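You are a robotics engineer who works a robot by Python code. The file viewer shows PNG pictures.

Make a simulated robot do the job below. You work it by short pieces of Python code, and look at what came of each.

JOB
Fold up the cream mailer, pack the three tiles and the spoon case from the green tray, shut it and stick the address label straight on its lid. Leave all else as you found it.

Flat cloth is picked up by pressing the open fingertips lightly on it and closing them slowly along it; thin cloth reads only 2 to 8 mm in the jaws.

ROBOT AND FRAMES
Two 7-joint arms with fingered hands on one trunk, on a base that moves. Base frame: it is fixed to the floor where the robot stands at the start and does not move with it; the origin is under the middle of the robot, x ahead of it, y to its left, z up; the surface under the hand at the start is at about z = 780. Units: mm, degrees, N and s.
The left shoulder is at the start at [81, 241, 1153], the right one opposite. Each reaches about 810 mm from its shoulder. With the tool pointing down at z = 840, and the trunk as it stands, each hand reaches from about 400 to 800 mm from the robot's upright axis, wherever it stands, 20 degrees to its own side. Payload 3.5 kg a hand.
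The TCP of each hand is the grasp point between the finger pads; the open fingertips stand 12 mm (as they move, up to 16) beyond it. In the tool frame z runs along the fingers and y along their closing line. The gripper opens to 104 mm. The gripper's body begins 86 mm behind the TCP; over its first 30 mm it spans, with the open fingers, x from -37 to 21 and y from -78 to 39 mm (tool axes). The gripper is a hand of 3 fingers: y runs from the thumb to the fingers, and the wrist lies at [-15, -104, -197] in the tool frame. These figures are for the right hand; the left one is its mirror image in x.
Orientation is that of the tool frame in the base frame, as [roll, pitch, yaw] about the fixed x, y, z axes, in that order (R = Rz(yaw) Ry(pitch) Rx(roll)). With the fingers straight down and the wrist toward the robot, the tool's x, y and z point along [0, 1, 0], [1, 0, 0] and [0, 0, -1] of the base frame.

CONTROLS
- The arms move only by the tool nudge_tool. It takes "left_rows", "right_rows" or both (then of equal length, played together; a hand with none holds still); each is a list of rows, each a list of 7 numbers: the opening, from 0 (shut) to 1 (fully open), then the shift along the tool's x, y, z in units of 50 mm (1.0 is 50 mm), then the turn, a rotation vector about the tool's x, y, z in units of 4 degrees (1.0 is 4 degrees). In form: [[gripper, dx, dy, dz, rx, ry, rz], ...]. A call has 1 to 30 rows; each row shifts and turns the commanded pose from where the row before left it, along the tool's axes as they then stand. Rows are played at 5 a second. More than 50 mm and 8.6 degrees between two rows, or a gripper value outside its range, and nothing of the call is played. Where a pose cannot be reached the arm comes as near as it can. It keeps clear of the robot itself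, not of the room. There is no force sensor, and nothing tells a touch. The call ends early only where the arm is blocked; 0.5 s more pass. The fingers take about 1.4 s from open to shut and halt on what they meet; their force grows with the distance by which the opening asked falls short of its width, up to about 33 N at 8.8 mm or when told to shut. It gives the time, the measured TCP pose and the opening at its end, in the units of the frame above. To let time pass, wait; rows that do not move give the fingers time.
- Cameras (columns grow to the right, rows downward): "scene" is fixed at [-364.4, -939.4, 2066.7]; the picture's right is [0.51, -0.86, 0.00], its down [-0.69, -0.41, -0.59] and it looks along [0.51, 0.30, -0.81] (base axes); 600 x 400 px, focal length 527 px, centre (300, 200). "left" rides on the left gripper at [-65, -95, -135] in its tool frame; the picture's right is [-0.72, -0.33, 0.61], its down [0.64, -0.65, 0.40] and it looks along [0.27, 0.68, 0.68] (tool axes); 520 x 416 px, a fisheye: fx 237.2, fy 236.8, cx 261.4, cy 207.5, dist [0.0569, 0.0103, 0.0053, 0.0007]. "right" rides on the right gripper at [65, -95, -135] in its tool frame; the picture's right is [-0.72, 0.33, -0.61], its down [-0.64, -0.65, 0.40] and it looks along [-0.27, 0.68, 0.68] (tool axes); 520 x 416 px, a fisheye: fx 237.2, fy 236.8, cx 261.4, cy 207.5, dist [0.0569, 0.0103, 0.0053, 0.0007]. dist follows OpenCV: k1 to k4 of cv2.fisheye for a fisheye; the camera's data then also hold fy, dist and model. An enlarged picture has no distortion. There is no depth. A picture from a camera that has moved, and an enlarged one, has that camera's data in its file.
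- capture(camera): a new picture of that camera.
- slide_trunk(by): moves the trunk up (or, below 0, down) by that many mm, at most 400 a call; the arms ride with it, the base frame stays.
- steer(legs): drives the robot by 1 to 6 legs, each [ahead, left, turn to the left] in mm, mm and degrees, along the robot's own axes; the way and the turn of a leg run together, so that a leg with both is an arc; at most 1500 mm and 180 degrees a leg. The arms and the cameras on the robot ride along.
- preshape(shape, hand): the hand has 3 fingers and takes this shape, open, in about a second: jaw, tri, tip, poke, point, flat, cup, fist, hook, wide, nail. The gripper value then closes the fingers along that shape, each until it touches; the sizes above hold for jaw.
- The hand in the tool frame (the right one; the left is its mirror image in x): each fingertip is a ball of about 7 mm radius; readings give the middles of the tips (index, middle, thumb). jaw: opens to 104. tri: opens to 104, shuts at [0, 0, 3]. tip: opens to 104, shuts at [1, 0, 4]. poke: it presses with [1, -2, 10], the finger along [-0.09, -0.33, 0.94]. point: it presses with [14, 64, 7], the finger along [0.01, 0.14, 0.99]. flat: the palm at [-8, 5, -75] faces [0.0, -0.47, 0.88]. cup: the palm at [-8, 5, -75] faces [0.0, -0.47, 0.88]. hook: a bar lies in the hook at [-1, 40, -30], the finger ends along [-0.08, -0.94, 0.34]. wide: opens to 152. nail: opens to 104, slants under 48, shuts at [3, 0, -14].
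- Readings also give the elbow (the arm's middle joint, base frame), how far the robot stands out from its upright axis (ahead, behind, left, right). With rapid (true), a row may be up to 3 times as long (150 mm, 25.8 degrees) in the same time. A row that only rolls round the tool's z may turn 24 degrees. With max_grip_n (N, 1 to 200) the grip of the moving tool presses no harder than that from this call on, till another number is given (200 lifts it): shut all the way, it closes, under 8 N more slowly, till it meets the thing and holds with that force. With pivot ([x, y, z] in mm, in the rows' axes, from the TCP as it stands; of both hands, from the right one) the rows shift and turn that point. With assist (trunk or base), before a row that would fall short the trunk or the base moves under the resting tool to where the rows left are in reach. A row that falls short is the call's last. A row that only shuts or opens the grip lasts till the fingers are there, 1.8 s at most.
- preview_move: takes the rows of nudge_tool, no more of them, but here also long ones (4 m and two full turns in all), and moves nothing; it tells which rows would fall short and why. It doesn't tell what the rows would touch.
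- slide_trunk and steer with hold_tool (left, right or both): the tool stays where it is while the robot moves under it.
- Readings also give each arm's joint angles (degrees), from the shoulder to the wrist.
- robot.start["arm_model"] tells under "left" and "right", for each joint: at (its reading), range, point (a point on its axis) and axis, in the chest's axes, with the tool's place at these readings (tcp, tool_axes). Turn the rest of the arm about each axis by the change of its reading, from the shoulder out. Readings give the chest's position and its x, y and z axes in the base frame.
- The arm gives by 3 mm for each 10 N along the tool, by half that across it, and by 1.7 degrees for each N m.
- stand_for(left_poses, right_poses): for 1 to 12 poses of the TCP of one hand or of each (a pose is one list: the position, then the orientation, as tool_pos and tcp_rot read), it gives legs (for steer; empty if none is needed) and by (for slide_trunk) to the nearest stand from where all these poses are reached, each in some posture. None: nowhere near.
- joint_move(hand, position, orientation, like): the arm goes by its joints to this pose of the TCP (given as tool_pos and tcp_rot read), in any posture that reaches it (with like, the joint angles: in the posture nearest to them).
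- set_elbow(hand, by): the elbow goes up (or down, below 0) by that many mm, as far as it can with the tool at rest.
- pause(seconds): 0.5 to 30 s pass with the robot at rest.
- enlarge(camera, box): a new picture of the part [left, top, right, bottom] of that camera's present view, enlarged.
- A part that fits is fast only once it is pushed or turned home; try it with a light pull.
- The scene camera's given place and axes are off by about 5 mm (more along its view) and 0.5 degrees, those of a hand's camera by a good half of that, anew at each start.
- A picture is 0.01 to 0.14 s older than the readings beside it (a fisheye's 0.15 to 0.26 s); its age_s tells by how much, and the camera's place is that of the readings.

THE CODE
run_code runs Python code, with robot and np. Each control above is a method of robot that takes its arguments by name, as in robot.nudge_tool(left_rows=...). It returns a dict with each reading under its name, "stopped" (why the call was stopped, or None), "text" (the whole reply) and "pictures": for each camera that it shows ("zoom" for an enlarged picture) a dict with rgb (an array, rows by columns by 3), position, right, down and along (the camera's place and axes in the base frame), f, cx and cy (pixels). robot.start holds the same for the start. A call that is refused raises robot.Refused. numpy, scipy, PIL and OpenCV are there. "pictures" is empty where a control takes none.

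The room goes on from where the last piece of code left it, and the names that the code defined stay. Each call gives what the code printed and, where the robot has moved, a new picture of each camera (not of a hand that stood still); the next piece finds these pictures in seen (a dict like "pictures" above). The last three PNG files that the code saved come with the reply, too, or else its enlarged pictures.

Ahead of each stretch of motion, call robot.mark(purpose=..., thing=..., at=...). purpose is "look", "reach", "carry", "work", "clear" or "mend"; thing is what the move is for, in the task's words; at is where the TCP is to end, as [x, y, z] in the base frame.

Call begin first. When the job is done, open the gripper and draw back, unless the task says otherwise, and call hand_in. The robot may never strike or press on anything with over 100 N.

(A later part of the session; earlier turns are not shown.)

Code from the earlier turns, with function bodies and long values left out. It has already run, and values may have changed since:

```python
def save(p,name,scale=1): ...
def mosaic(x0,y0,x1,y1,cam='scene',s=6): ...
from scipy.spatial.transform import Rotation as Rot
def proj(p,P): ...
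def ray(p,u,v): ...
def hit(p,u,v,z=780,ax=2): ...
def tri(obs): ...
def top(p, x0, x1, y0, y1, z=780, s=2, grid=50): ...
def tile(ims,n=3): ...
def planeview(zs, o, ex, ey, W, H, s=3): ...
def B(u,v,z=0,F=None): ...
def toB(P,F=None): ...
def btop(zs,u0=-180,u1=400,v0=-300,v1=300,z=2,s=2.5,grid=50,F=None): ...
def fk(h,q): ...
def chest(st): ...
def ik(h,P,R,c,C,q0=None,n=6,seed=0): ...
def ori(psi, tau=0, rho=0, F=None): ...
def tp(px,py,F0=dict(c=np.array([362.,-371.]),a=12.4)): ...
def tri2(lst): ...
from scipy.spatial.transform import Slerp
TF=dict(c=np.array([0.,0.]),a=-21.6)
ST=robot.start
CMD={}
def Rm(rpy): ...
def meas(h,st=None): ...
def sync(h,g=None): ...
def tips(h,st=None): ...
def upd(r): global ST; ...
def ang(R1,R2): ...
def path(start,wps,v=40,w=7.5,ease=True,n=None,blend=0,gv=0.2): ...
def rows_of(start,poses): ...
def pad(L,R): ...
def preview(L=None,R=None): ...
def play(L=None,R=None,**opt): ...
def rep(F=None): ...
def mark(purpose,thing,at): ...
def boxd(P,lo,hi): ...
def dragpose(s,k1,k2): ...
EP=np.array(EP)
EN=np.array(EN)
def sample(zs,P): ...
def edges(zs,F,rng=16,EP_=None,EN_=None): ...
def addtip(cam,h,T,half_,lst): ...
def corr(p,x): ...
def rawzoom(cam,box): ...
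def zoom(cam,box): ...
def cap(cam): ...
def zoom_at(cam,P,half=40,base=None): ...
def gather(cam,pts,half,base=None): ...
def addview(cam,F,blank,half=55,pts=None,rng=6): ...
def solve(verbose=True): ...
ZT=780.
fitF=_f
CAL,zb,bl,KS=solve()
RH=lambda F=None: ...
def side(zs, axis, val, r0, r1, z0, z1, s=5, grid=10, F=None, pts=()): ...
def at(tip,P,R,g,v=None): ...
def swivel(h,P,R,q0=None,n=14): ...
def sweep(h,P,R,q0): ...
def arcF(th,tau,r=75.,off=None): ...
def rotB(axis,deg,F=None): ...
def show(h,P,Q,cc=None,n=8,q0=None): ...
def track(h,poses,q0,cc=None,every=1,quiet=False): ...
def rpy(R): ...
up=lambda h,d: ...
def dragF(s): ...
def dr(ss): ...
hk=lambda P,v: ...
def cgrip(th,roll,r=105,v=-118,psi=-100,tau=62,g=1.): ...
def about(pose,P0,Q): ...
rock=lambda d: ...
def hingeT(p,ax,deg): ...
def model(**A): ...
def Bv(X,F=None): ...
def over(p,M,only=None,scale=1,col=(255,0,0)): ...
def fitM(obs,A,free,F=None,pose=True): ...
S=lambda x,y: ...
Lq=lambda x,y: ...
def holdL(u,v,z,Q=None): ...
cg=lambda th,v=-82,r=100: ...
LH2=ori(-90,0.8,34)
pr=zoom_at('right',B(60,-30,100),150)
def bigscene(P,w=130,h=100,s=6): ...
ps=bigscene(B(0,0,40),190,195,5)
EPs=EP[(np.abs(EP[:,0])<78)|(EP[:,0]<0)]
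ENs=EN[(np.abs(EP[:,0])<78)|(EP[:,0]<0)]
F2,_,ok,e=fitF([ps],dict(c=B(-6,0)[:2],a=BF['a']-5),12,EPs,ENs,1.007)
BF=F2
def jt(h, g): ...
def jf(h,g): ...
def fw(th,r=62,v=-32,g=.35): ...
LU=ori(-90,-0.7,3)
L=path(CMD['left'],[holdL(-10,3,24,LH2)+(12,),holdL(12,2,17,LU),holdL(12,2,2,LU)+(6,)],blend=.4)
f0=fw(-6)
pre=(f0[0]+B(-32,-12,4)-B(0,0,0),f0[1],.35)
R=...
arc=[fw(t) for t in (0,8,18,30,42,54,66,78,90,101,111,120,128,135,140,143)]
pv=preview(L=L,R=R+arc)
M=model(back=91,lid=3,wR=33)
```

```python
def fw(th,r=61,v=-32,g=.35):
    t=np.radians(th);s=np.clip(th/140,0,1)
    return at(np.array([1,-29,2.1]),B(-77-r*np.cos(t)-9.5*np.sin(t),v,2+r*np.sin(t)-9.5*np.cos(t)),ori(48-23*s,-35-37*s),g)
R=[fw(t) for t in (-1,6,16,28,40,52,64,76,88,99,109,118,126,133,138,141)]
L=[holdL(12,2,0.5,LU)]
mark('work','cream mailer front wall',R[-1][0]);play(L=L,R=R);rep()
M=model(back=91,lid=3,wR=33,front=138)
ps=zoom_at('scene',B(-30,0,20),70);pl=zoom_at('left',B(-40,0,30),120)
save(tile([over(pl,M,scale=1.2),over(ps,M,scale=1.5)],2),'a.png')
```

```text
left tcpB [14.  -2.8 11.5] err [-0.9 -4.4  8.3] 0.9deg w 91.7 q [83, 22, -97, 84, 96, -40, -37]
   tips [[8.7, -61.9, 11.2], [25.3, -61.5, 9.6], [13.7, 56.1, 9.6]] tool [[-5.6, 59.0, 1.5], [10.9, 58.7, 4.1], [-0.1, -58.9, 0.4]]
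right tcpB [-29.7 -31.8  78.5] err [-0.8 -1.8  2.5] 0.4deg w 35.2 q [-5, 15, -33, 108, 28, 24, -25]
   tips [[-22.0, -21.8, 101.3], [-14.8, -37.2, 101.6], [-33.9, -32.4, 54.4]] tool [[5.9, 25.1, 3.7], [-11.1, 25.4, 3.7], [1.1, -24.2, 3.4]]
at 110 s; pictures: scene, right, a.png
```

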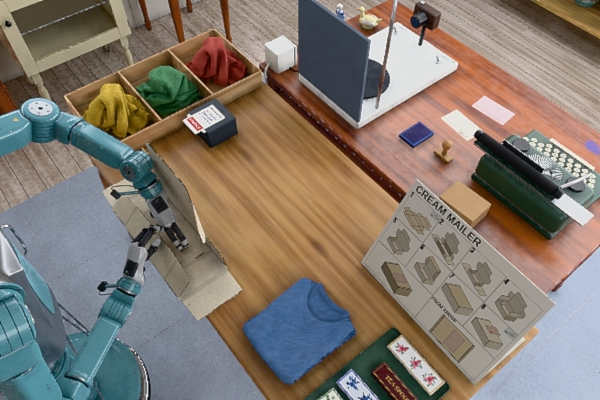

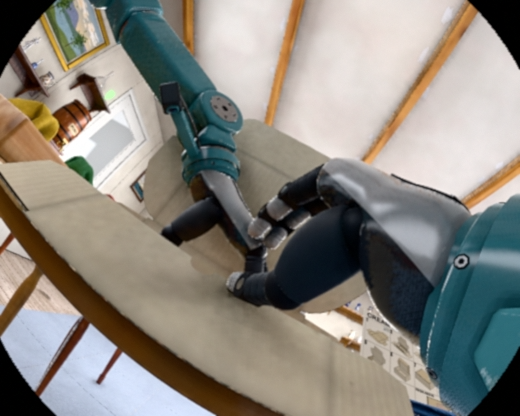

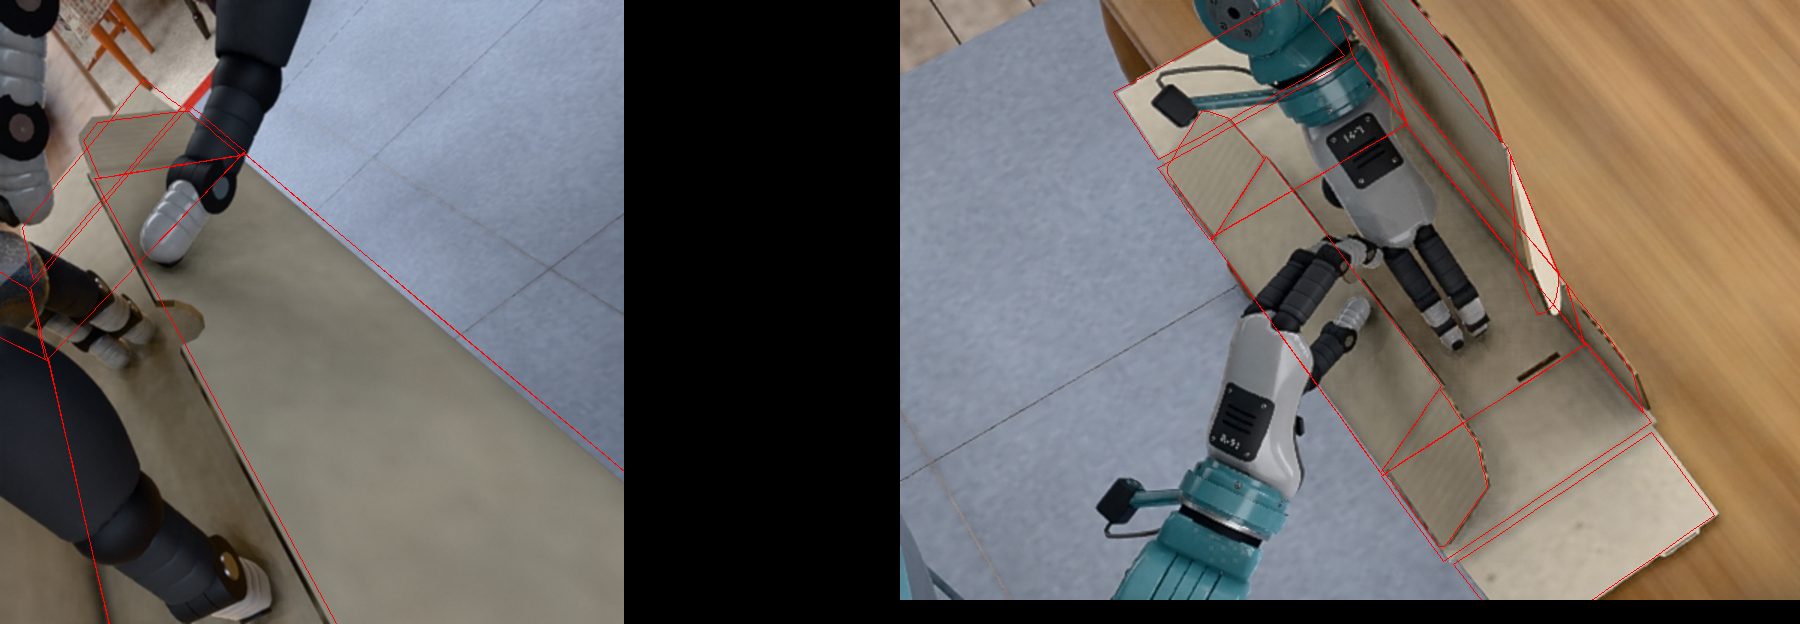

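```python
TIPC=np.array([0,0,4.])
def earp(s,which,ph,r=56,z=42,off=11.5):
    # s=-1 right side, +1 left side
    t=np.radians(ph);e=1 if which=='f' else -1
    u=e*(-77+r*np.sin(t)-off*np.cos(t));v=s*(113.6+r*np.cos(t)+off*np.sin(t))
    psi=np.interp(ph,[0,90,140],[35,85,108]) if which=='f' else np.interp(ph,[0,45,90,140],[108,105,88,64])
    return at(TIPC,B(u,v,z),ori(-s*psi,-45),0.)
def holdg(h,u,v,z,g=.55,rho=3):
    s=1 if h=='left' else -1
    return at(np.array([0,0,3.7]),B(u,v,z),ori(-s*90,-0.5,s*rho),g)
back=[fw(t) for t in (136,126,114,101,88,76)]
e0=earp(-1,'f',-12)
R=back+path(back[-1],[(B(-128,-110,68),ori(35,-50),.1),e0],v=30,blend=.7)
L=[CMD['left']]*6+path(CMD['left'],[holdL(12,2,20,LU)+(12,),holdg('left',10,50,18),holdg('left',10,50,2)+(6,)],blend=.4)
pv=preview(L=L,R=R+[earp(-1,'f',t) for t in range(0,150,15)])
mark('reach','cream mailer right front ear',e0[0])
if 'every row' in pv['text']: play(L=L,R=R);rep()
M=model(back=91,lid=3,wR=33,front=90)
ps=zoom_at('scene',B(-30,-30,20),70);pr=zoom_at('right',B(-60,-120,30),120)
save(tile([over(pr,M,scale=1.2),over(ps,M,scale=1.5)],2),'a.png')
```

```text
preview: every row is in reach
left fingertips at the last pose, as now bent (base frame): [[146.0, -212.0, 784.0], [162.0, -218.0, 783.0], [193.0, -105.0, 784.0]]
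right fingertips at the last pose, as now bent (base frame): [[86.0, -251.0, 840.0], [103.0, -252.0, 841.0], [89.0, -288.0, 805.0]]
left tcpB [ 9.  48.1 14.7] err [-0.8 -2.   9. ] 0.3deg w 55.8 q [83, 31, -96, 90, 96, -42, -40]
   tips [[3.6, 14.3, 10.4], [20.0, 12.5, 11.8], [9.3, 84.6, 11.3]] tool [[-5.8, 33.7, 4.2], [10.7, 35.6, 3.7], [0.2, -36.6, 3.2]]
right tcpB [-102.6 -168.5   45.4] err [-0.4 -0.9  0.6] 0.3deg w 0.0 q [-25, 47, -12, 129, 41, 3, -13]
   tips [[-104.8, -163.2, 43.2], [-93.4, -178.2, 45.2], [-99.9, -170.1, 46.3]] tool [[5.6, -0.7, 2.5], [-13.2, 1.3, 1.6], [-2.8, 1.6, 0.3]]
at 115 s; pictures: scene, right, left, a.png
```

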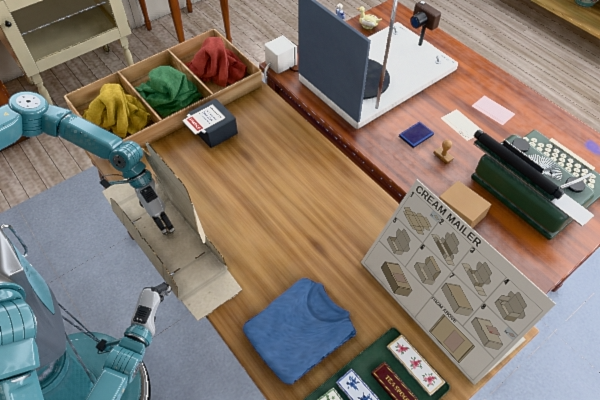

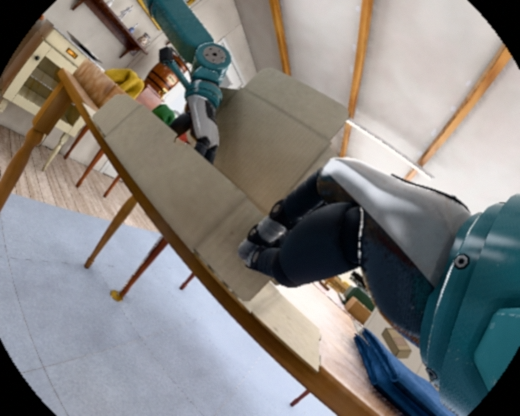

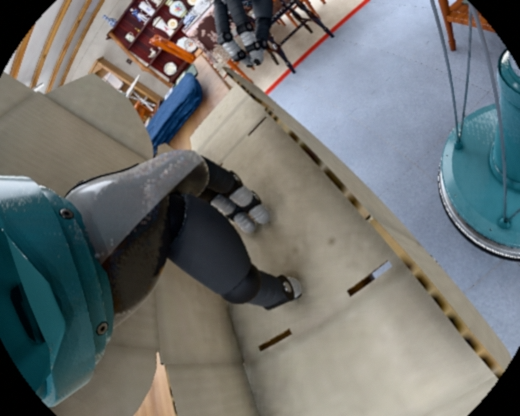

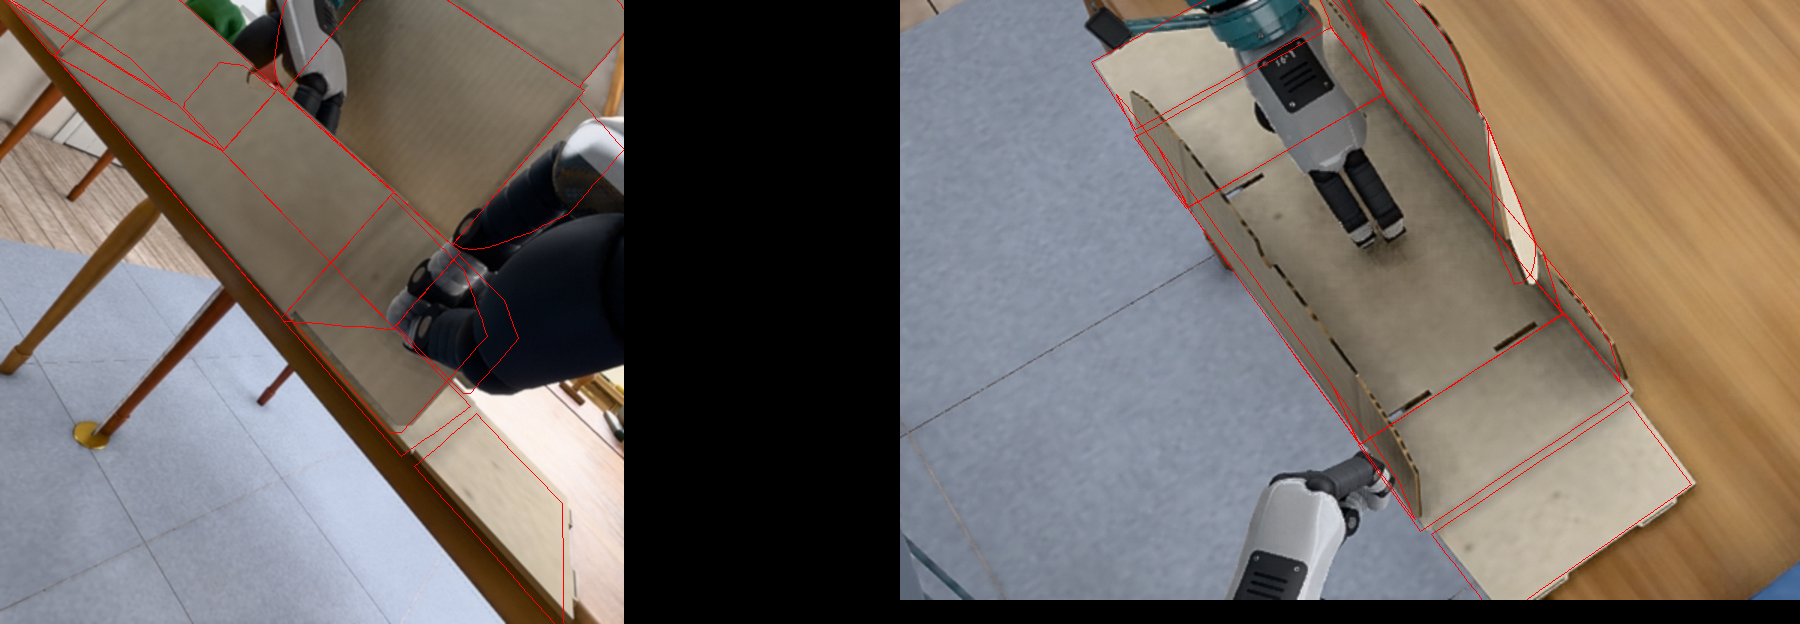

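```python
ps=bigscene(B(0,0,40),170,170,6)
EPs=EP[(np.abs(EP[:,0])<78)];ENs=EN[(np.abs(EP[:,0])<78)]
F2,_,ok,e=fitF([ps],BF,8,EPs,ENs,1.007);print(toB(np.r_[F2['c'],ZT]),F2['a']-BF['a'],ok.sum(),e)
save(over(ps,model(back=91,lid=3,wR=33,front=103)),'a.png')
```

```text
scale 1.0049 [ 2.40222058 -1.50042046  0.        ] 0.2191462367478465 35 0.052277577655104324
at 115 s; pictures: a.png
```

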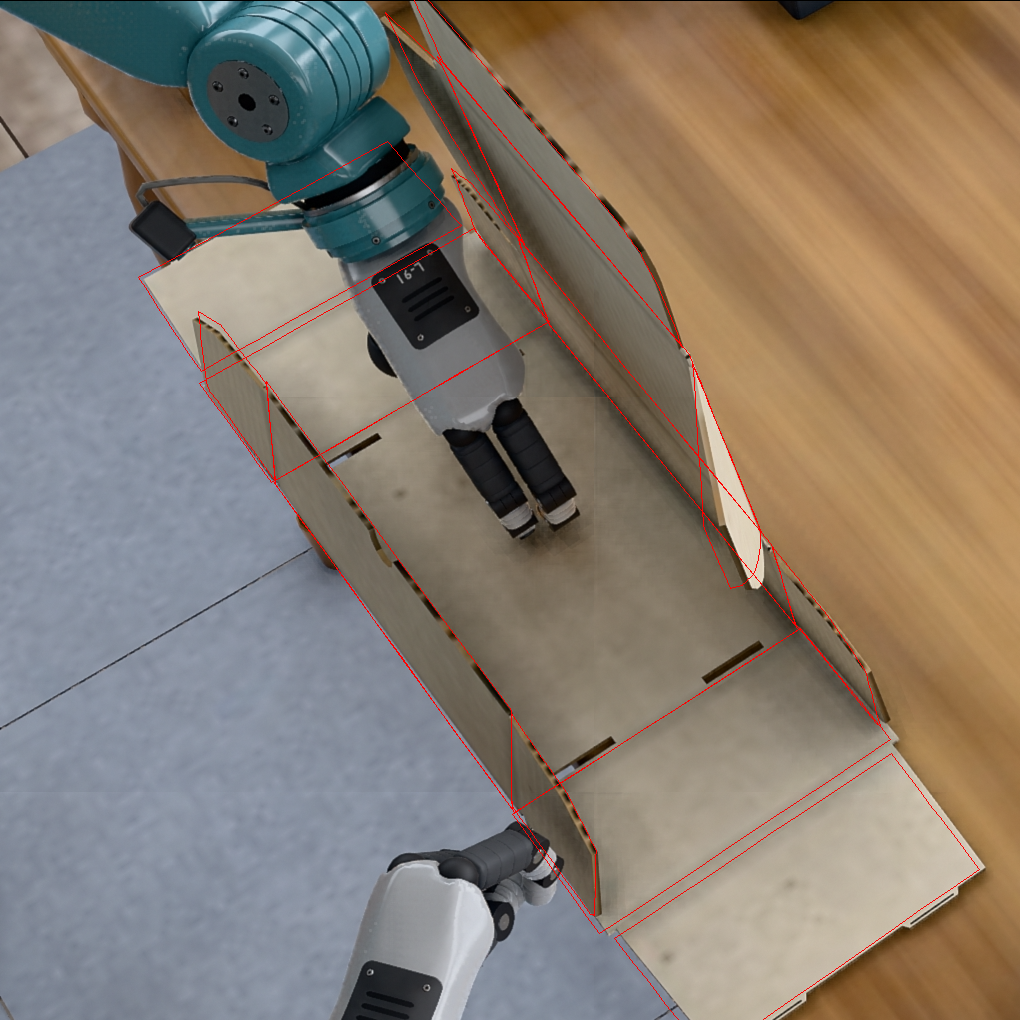

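```python
BF=F2
TIPC=np.array([-3,.7,1.5])
def earp(s,which,ph,r=52,z=40):
    t=np.radians(ph);e=1 if which=='f' else -1
    psi=np.interp(ph,[0,90,140],[35,85,108]) if which=='f' else np.interp(ph,[0,45,90,140],[112,108,88,64])
    hd=ph if which=='f' else 180-ph
    off=10+9*abs(np.sin(np.radians(psi-hd)))
    u=e*(-77+r*np.sin(t)-off*np.cos(t));v=s*(113.6+r*np.cos(t)+off*np.sin(t))
    return at(TIPC*[-s,1,1],B(u,v,z),ori(-s*psi,-45),0.)
R=[earp(-1,'f',t) for t in (-4,6,18,30,42,54,66,78,90,102,113,122,129,133,133)]
L=[holdg('left',10,50,3.5)]
mark('work','cream mailer right front ear',R[-1][0]);play(L=L,R=R);rep()
M=model(back=91,lid=3,wR=33,front=90,efR=133)
ps=zoom_at('scene',B(-30,-80,20),45);pl=zoom_at('left',B(-50,-100,30),60)
save(tile([over(pl,M,scale=1.2),over(ps,M,scale=1.5)],2),'a.png')
```

```text
left tcpB [ 7.7 45.2 14.5] err [-2.1 -4.9  7.3] 0.5deg w 62.9 q [83, 30, -96, 90, 96, -42, -40]
   tips [[1.9, 8.8, 10.6], [18.6, 9.5, 11.9], [7.7, 85.0, 11.0]] tool [[-6.0, 36.3, 4.0], [10.7, 35.6, 3.7], [-0.3, -39.9, 3.0]]
right tcpB [-31.7 -91.9  40.9] err [ 0.1 -1.1  0.3] 0.3deg w 0.0 q [70, 39, -92, 67, -14, 71, 63]
   tips [[-37.1, -93.8, 38.2], [-23.9, -85.5, 41.0], [-30.9, -90.0, 42.9]] tool [[5.7, -2.2, 1.6], [-9.1, 3.1, 2.9], [-1.2, 2.6, -0.2]]
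at 119 s; pictures: scene, right, left, a.png
```

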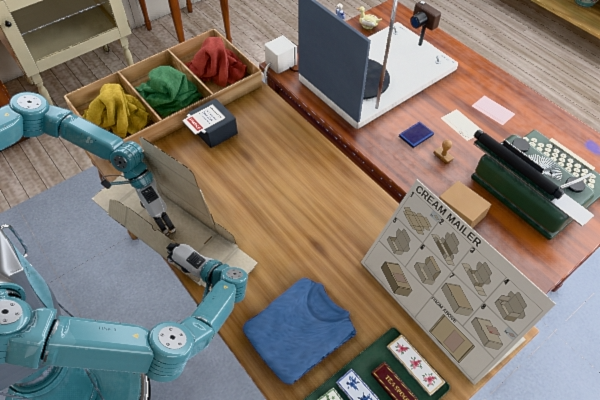

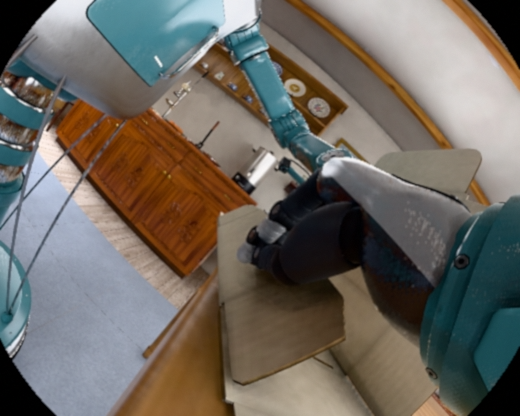

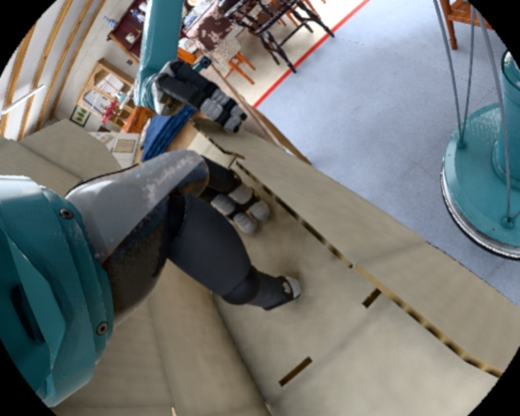

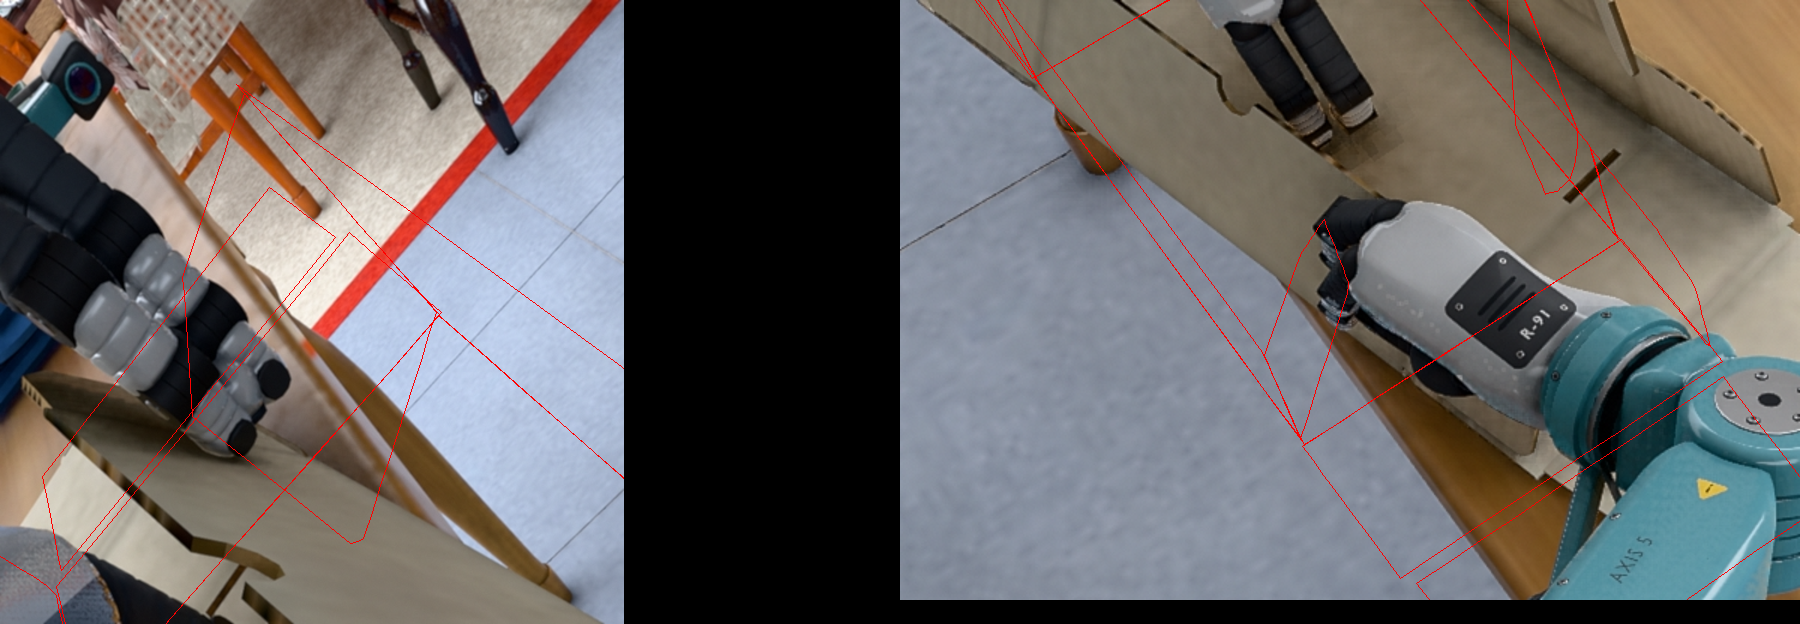

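```python
ps=bigscene(B(0,0,40),200,170,5)
piv=B(10,48)[:2];Q=Rot.from_euler('z',18,degrees=True).as_matrix()[:2,:2]
F1=dict(c=piv+Q@(BF['c']-piv),a=BF['a']+18)
F2,_,ok,e=fitF([ps],F1,14,EPs,ENs,1.007);print(toB(np.r_[F2['c'],ZT]),F2['a']-BF['a'],ok.sum(),e)
BF=F1
save(over(ps,model(back=91,lid=3,wR=33,front=103,efR=15)),'a.png')
pr=zoom_at('right',B(-60,-150,20),90);save(pr,'b.png',1.5)
```

```text
scale 1.0377 [8.88241728 3.94773173 0.        ] 16.049182753536773 21 0.8058097303747315
at 119 s; pictures: a.png, b.png
```

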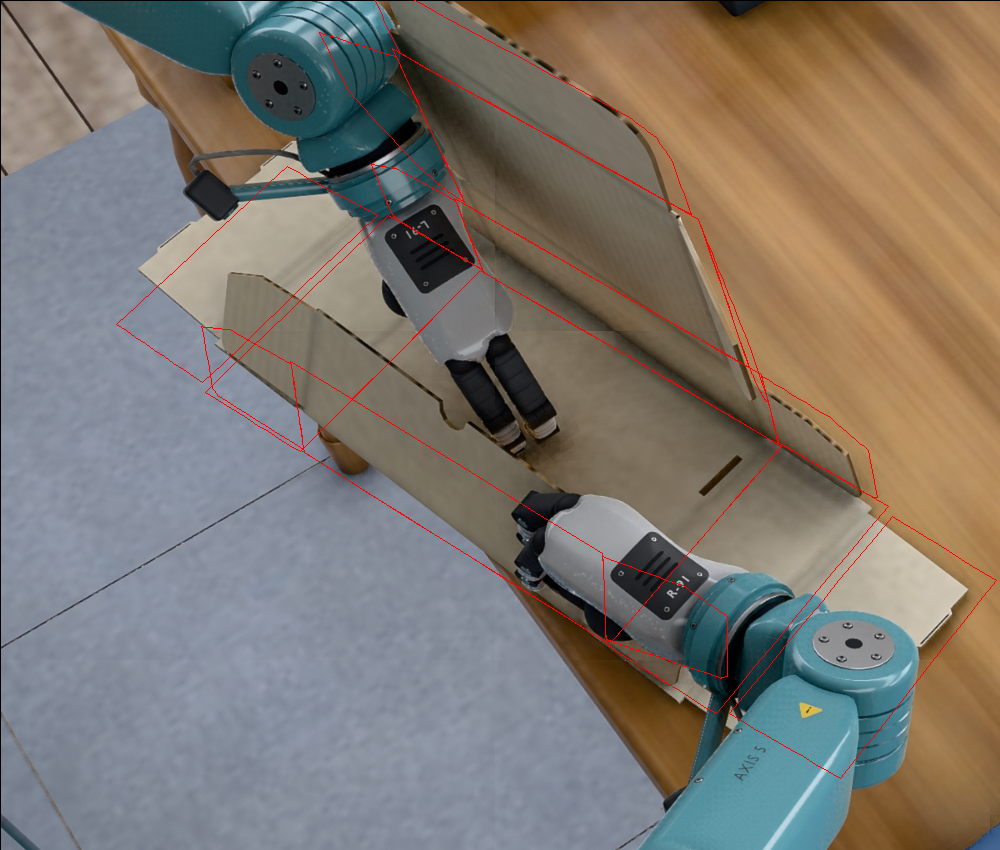

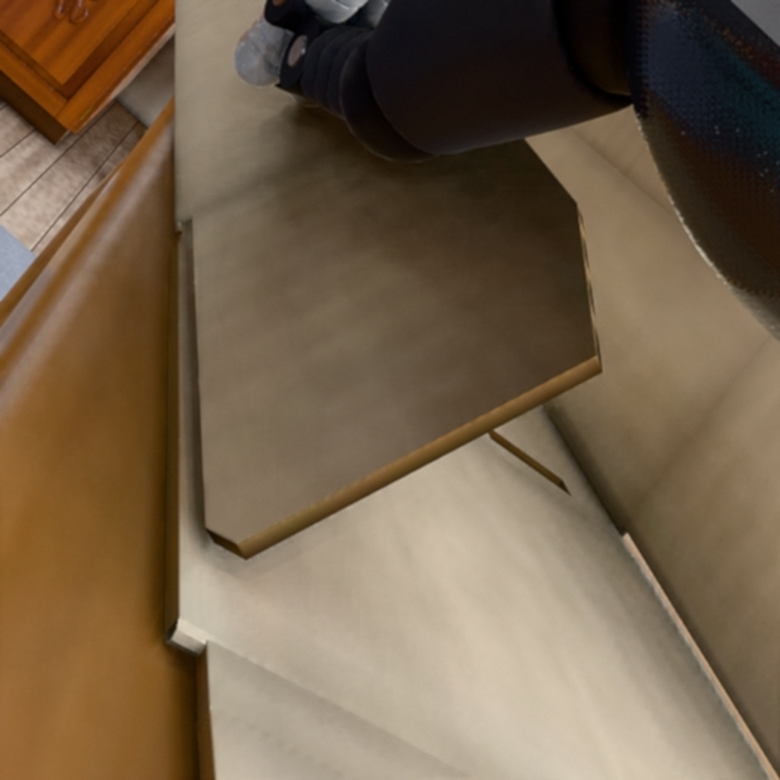

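```python
N=lambda x,y:np.array([x,y],float)
obs=[(ps,'iL',1,N(138,269)),(ps,'iR',2,N(967,595)),(ps,'sR',2,N(871,513)),(ps,'sR',1,N(681,701)),(ps,'sL',1,N(214,346)),(ps,'efL',3,N(228,274)),(ps,'front',2,N(319,309)),(ps,'ebR',3,N(853,457)),(ps,'lid',1,N(674,213)),(ps,'wR',6,N(737,346))]
A,F2=fitM(obs,dict(back=91,lid=3,wR=33,front=110,efR=5),['back','lid','wR','front'])
BF=F2;print(toB(B(0,0),TF),BF['a']-TF['a']);rep()
save(over(ps,model(**A)),'a.png')
```

```text
pose [ 9.8 13.2] -5.2 {'back': 91.4, 'lid': 4.1, 'wR': 26.6, 'front': 115.9, 'efR': 5} res [1.6 1.3 1.6 2.9 0.9 2.1 1.4 2.3 4.5 0.2]
[ 234.54210003 -119.4376452     0.        ] 13.76848856122391
left tcpB [-5.8 32.4 14.5] err [-3.1 -4.3  7.3] 0.5deg w 62.9 q [83, 30, -96, 90, 96, -42, -40]
   tips [[-19.5, -1.7, 10.6], [-3.1, -4.8, 11.9], [3.0, 71.3, 11.0]] tool [[-6.0, 36.3, 4.0], [10.7, 35.6, 3.7], [-0.3, -39.9, 3.0]]
right tcpB [-74.6 -92.5  40.9] err [-0.2 -1.1  0.3] 0.3deg w 0.0 q [70, 39, -92, 67, -14, 71, 63]
   tips [[-80.3, -93.1, 38.2], [-65.6, -88.0, 41.0], [-73.4, -90.8, 42.9]] tool [[5.7, -2.2, 1.6], [-9.1, 3.1, 2.9], [-1.2, 2.6, -0.2]]
at 119 s; pictures: a.png
```

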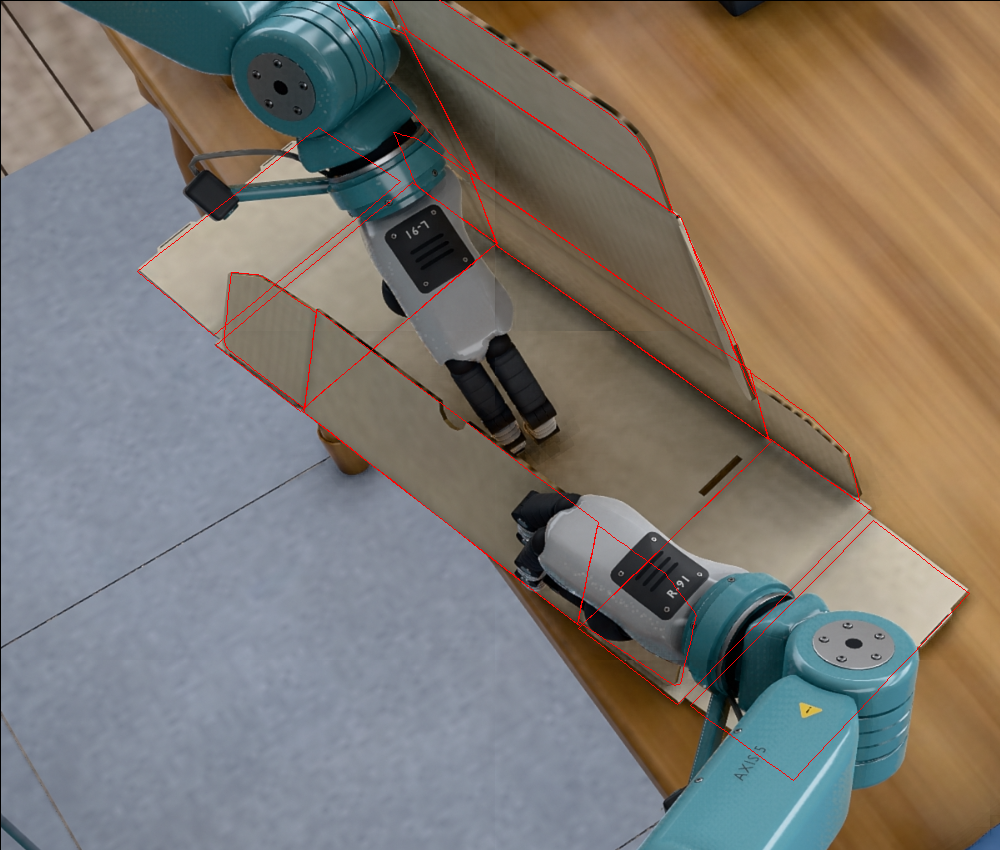

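```python
mark('mend','cream mailer',B(82,-235,6))
RP=ori(35,-5,0,TF)
tp_=lambda P,Q=RP,v=40:at(TIPC,P,Q,0.,v)
d=B(1,0,0,dict(c=np.zeros(2),a=TF['a']+8))-B(0,0,0,dict(c=np.zeros(2),a=0))
P0=B(90,-235,6.3)
R=path(CMD['right'],[(CMD['right'][0]+B(-25,-12,5)-B(0,0,0),CMD['right'][1],0.,15),tp_(B(-105,-215,55),ori(70,-30,0,TF)),tp_(B(92,-235,45)),tp_(P0+[0,0,6],v=15),tp_(P0,v=4)],blend=.6)
L=[CMD['left']]*3+path(CMD['left'],[(CMD['left'][0]+[0,0,60],CMD['left'][1],.55,25),(B(185,-120,112,TF),ori(-10,0,0,TF),.5)],blend=1.)
R+=[R[-1]]*max(0,len(L)-len(R))
R+=path(R[-1],[tp_(P0-d*84,v=12)])
pv=preview(L=L,R=R)
if 'every row' in pv['text']: play(L=L,R=R)
ps=bigscene(B(0,0,40),200,170,5)
F1=dict(c=B(214,-125,0,TF)[:2],a=TF['a'])
F2,_,ok,e=fitF([ps],F1,14,EPs,ENs,1.007);print(toB(np.r_[F2['c'],ZT],TF),F2['a']-TF['a'],ok.sum(),e)
BF=F2;rep();save(over(ps,model(back=91,lid=4,wR=27,front=101)),'a.png')
```

```text
preview: every row is in reach
left fingertips at the last pose, as now bent (base frame): [[154.0, -205.0, 888.0], [161.0, -190.0, 888.0], [91.0, -160.0, 889.0]]
right fingertips at the last pose, as now bent (base frame): [[145.0, -415.0, 786.0], [153.0, -429.0, 786.0], [151.0, -421.0, 788.0]]
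scale 5.4785 numpy/_core/fromnumeric.py:3860: RuntimeWarning: Mean of empty slice.
  return _methods._mean(a, axis=axis, dtype=dtype,
numpy/_core/_methods.py:144: RuntimeWarning: invalid value encountered in scalar divide
  ret = ret.dtype.type(ret / rcount)
[-152.37315075   33.31410349    0.        ] 3.0484497930815273 0 nan
left tcpB [ 326.3 -171.6  112. ] err [-2.5 -0.5  0. ] 0.2deg w 52.9 q [89, 20, -92, 120, 41, -90, 89]
   tips [[357.5, -185.4, 108.3], [361.2, -168.6, 108.0], [292.7, -163.8, 109.2]] tool [[-6.4, 33.6, 3.7], [10.8, 33.4, 4.1], [0.0, -34.5, 2.7]]
right tcpB [ 428.1 -391.7   11.1] err [3.7 0.7 3.4] 0.6deg w 0.0 q [113, 38, -147, 98, 5, -11, 103]
   tips [[425.1, -387.5, 8.3], [437.7, -399.3, 7.6], [430.5, -393.1, 10.9]] tool [[5.2, -0.6, 2.7], [-11.5, 3.8, 4.0], [-2.5, 1.3, 0.3]]
at 125 s; pictures: scene, right, left, a.png
```

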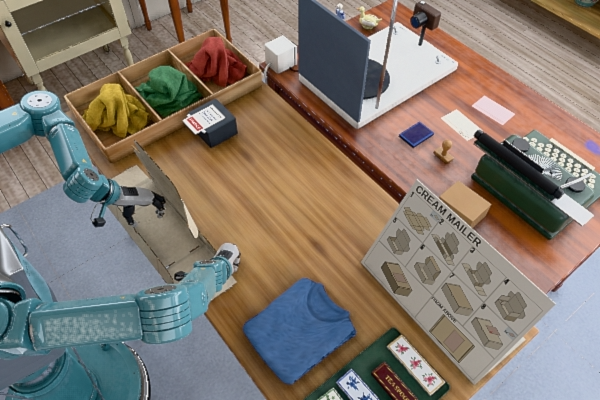

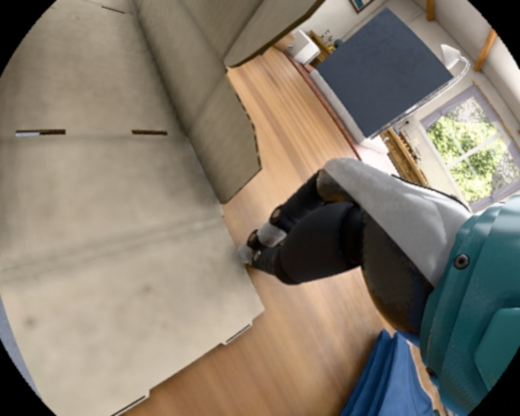

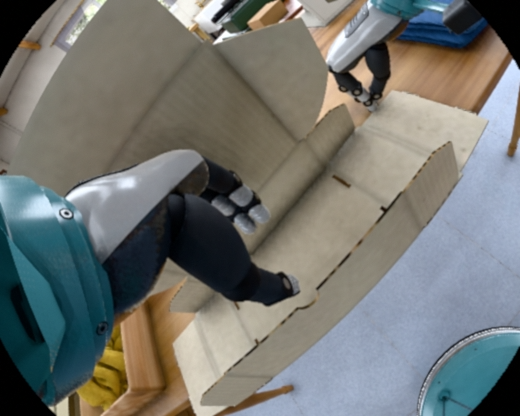

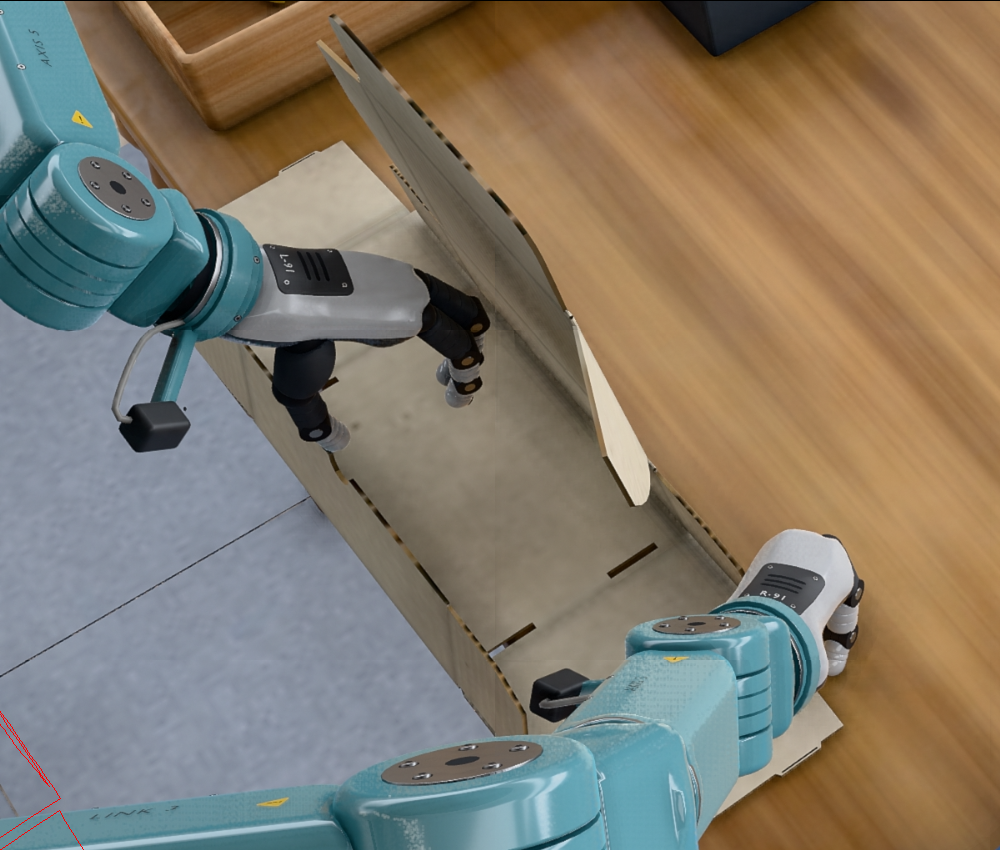

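```python
BF=F1
obs=[(ps,'iL',2,N(343,141)),(ps,'iR',2,N(842,726)),(ps,'sL',2,N(415,211)),(ps,'lid',1,N(570,316)),(ps,'wR',6,N(603,458)),(ps,'efR',3,N(523,708)),(ps,'ebL',3,N(392,167)),(ps,'wL',6,N(318,43))]
A,F2=fitM(obs,dict(back=91,lid=3,wR=33,front=101),['back','lid','wR','front'])
BF=F2;print(toB(B(0,0),TF),BF['a']-TF['a']);rep()
save(tile([over(ps,model(**A)),over(zoom_at('left',B(0,0,30),170),model(**A),scale=1.6)],2),'a.png')
```

```text
pose [-4.8 16.8] 1.8 {'back': 95.7, 'lid': 1.9, 'wR': 26.6, 'front': 102.5} res [1.4 0.6 0.9 2.1 0.3 4.  2.8 1.3]
[ 209.19236194 -108.22320263    0.        ] 1.8488650056861538
left tcpB [-27.  -11.6 112. ] err [-2.5 -0.6  0. ] 0.2deg w 52.9 q [89, 20, -92, 120, 41, -90, 89]
   tips [[4.5, -24.7, 108.3], [7.9, -7.9, 108.0], [-60.8, -4.5, 109.2]] tool [[-6.4, 33.6, 3.7], [10.8, 33.4, 4.1], [0.0, -34.5, 2.7]]
right tcpB [  79.4 -229.5   11.1] err [3.7 0.8 3.4] 0.6deg w 0.0 q [113, 38, -147, 98, 5, -11, 103]
   tips [[76.3, -225.4, 8.3], [89.2, -236.9, 7.6], [81.9, -230.9, 10.9]] tool [[5.2, -0.6, 2.7], [-11.5, 3.8, 4.0], [-2.5, 1.3, 0.3]]
at 127 s; pictures: a.png
```

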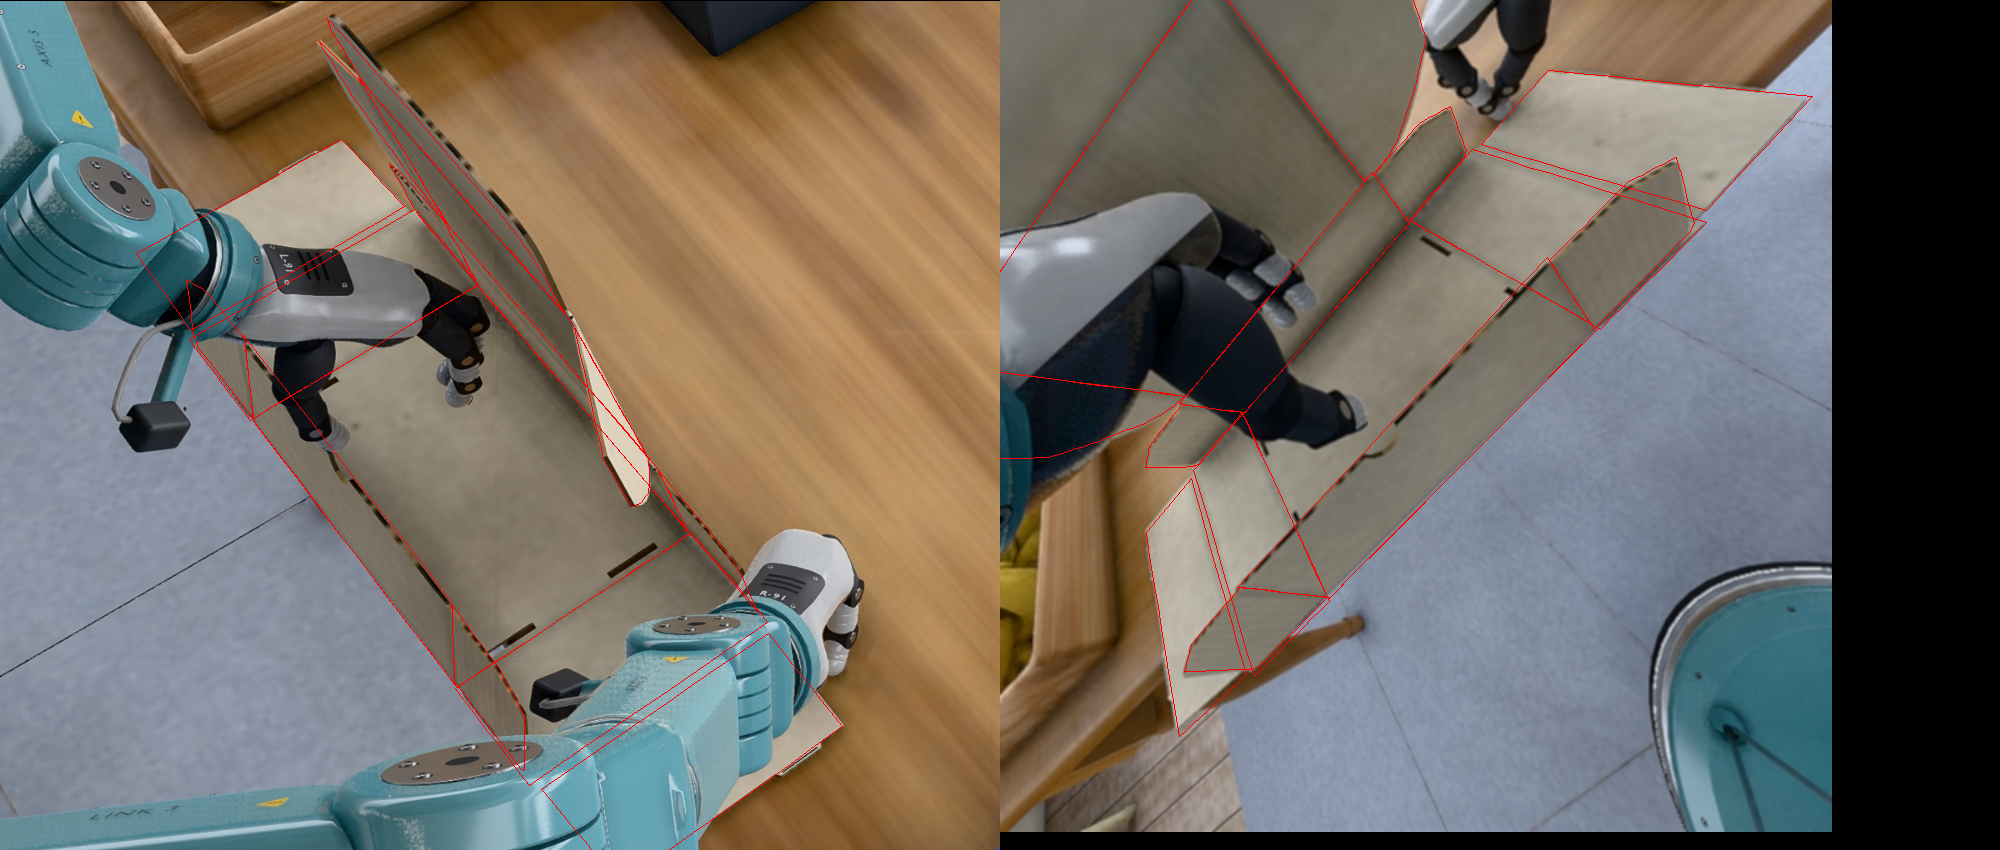

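```python
mark('reach','cream mailer',B(0,-8,12))
L=path(CMD['left'],[(B(-44,-8,112),ori(0,0),.8)],v=15)
R=path(CMD['right'],[at(TIPC,B(90,-235,25),RP,0.,15),at(TIPC,B(20,-225,130),ori(50,-15),0.)],blend=.6)
play(L=L,R=R)
upd(robot.preshape(shape='wide',hand='left'));CMD['left'][2]=1.
print(ST['left_fingertips'],ST['right_joint angles'],toB(ST['right_elbow'],TF))
upd(robot.set_elbow(hand='right',by=-260));print(ST['right_joint angles'],toB(ST['right_elbow'],TF))
L=path(CMD['left'],[(B(1,-8,98),ori(0,0),.5,20)],gv=.15)+[(B(1,-8,94),ori(0,0),.5)]
play(L=L);rep()
```

```text
[[-6.8, 82.1, -13.3], [10.6, 81.3, -13.0], [1.5, -83.3, -14.9]] [126.7, 63.3, -138.7, 116.6, 102.2, -11.3, -14.1] [ -35.09527013 -628.23639819  422.4       ]
[31.4, 46.6, -15.2, 116.7, 72.4, -66.7, -17.9] [ -74.46480528 -581.22821058  183.        ]
left tcpB [-2.2 -9.1 93.8] err [-3.2 -1.1 -0.2] 0.1deg w 82.7 q [86, 17, -92, 112, 39, -94, 96]
   tips [[42.3, -14.9, 89.8], [42.8, 2.0, 90.0], [-53.4, -8.5, 91.1]] tool [[-5.8, 44.5, 3.9], [11.1, 45.0, 3.7], [0.5, -51.2, 2.8]]
right tcpB [  15.6 -224.9  130.8] err [-1.4 -1.1 -0.5] 0.2deg w 0.0 q [32, 47, -15, 117, 72, -67, -18]
   tips [[7.7, -227.2, 129.4], [25.0, -230.6, 129.4], [24.2, -218.5, 137.7]] tool [[4.6, -6.9, -0.4], [-10.9, 1.3, 1.8], [-2.5, 11.9, -3.9]]
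at 136 s; pictures: scene, right, left
```

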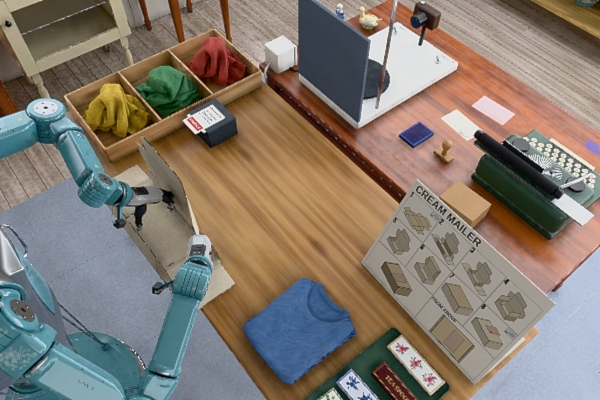

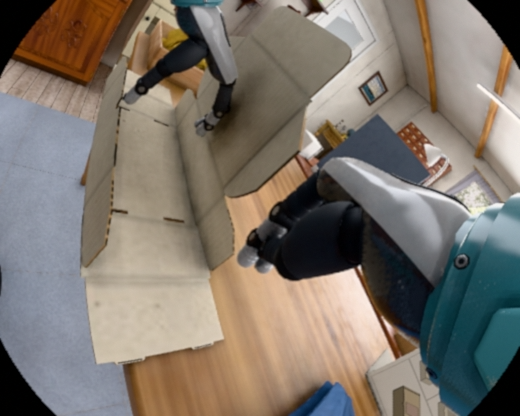

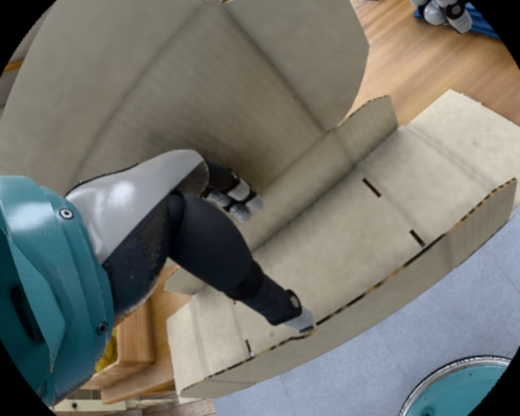

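```python
Q0=ori(0,0)
L=path(CMD['left'],[(B(7,20,92),Q0,.48,15),(B(4,22,45),Q0,.52,16),(B(1,22,17),Q0,.76,10)],gv=.08,blend=.5)
G0=.04; TIPC=np.array([-2.5,0,3.5])
def lidp(lam,h=80,v=-78):
    tw=np.radians(np.interp(lam,[0,70,92],[66,80,90]));l=np.radians(lam)
    return at(TIPC,B(77+75*np.cos(tw)+h*np.cos(l)-12*np.sin(l),v,2+75*np.sin(tw)+h*np.sin(l)+12*np.cos(l)),ori(50,-22),G0)
R=path(CMD['right'],[at(TIPC,B(-5,-150,150),ori(50,-22),G0),at(TIPC,B(35,-82,158),ori(50,-22),G0)],v=25,blend=.8)
pv=preview(L=L,R=R+[lidp(t) for t in range(95,-1,-10)])
if 'every row' in pv['text']: play(L=L,R=R);rep()
M=model(back=90,lid=2,wR=27,front=90)
ps=zoom_at('scene',B(0,0,40),70);pr=zoom_at('right',B(0,20,40),130)
save(tile([over(pr,M,scale=1.4),over(ps,M,scale=1.5)],2),'a.png')
```

```text
preview: every row is in reach
left fingertips at the last pose, as now bent (base frame): [[201.0, -179.0, 793.0], [207.0, -163.0, 793.0], [118.0, -143.0, 794.0]]
right fingertips at the last pose, as now bent (base frame): [[292.0, -311.0, 871.0], [307.0, -322.0, 872.0], [309.0, -309.0, 883.0]]
left tcpB [-1.6 19.3 17.2] err [-2.6 -2.7  0.2] 0.1deg w 115.6 q [80, 22, -99, 110, 29, -85, 98]
   tips [[62.2, 13.2, 19.0], [61.9, 30.8, 15.4], [-65.8, 19.1, 18.1]] tool [[-6.2, 63.8, -1.8], [11.4, 63.5, 1.8], [-0.2, -64.2, -0.9]]
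right tcpB [ 32.3 -84.4 160.4] err [ 0.  -3.  -0.8] 0.2deg w 0.0 q [41, 28, -29, 120, 51, -68, -2]
   tips [[26.0, -81.8, 159.9], [42.4, -90.6, 160.0], [39.6, -78.7, 169.4]] tool [[6.5, -2.1, -0.3], [-11.7, 1.5, 1.1], [-2.0, 11.8, -4.9]]
at 139 s; pictures: scene, right, left, a.png
```

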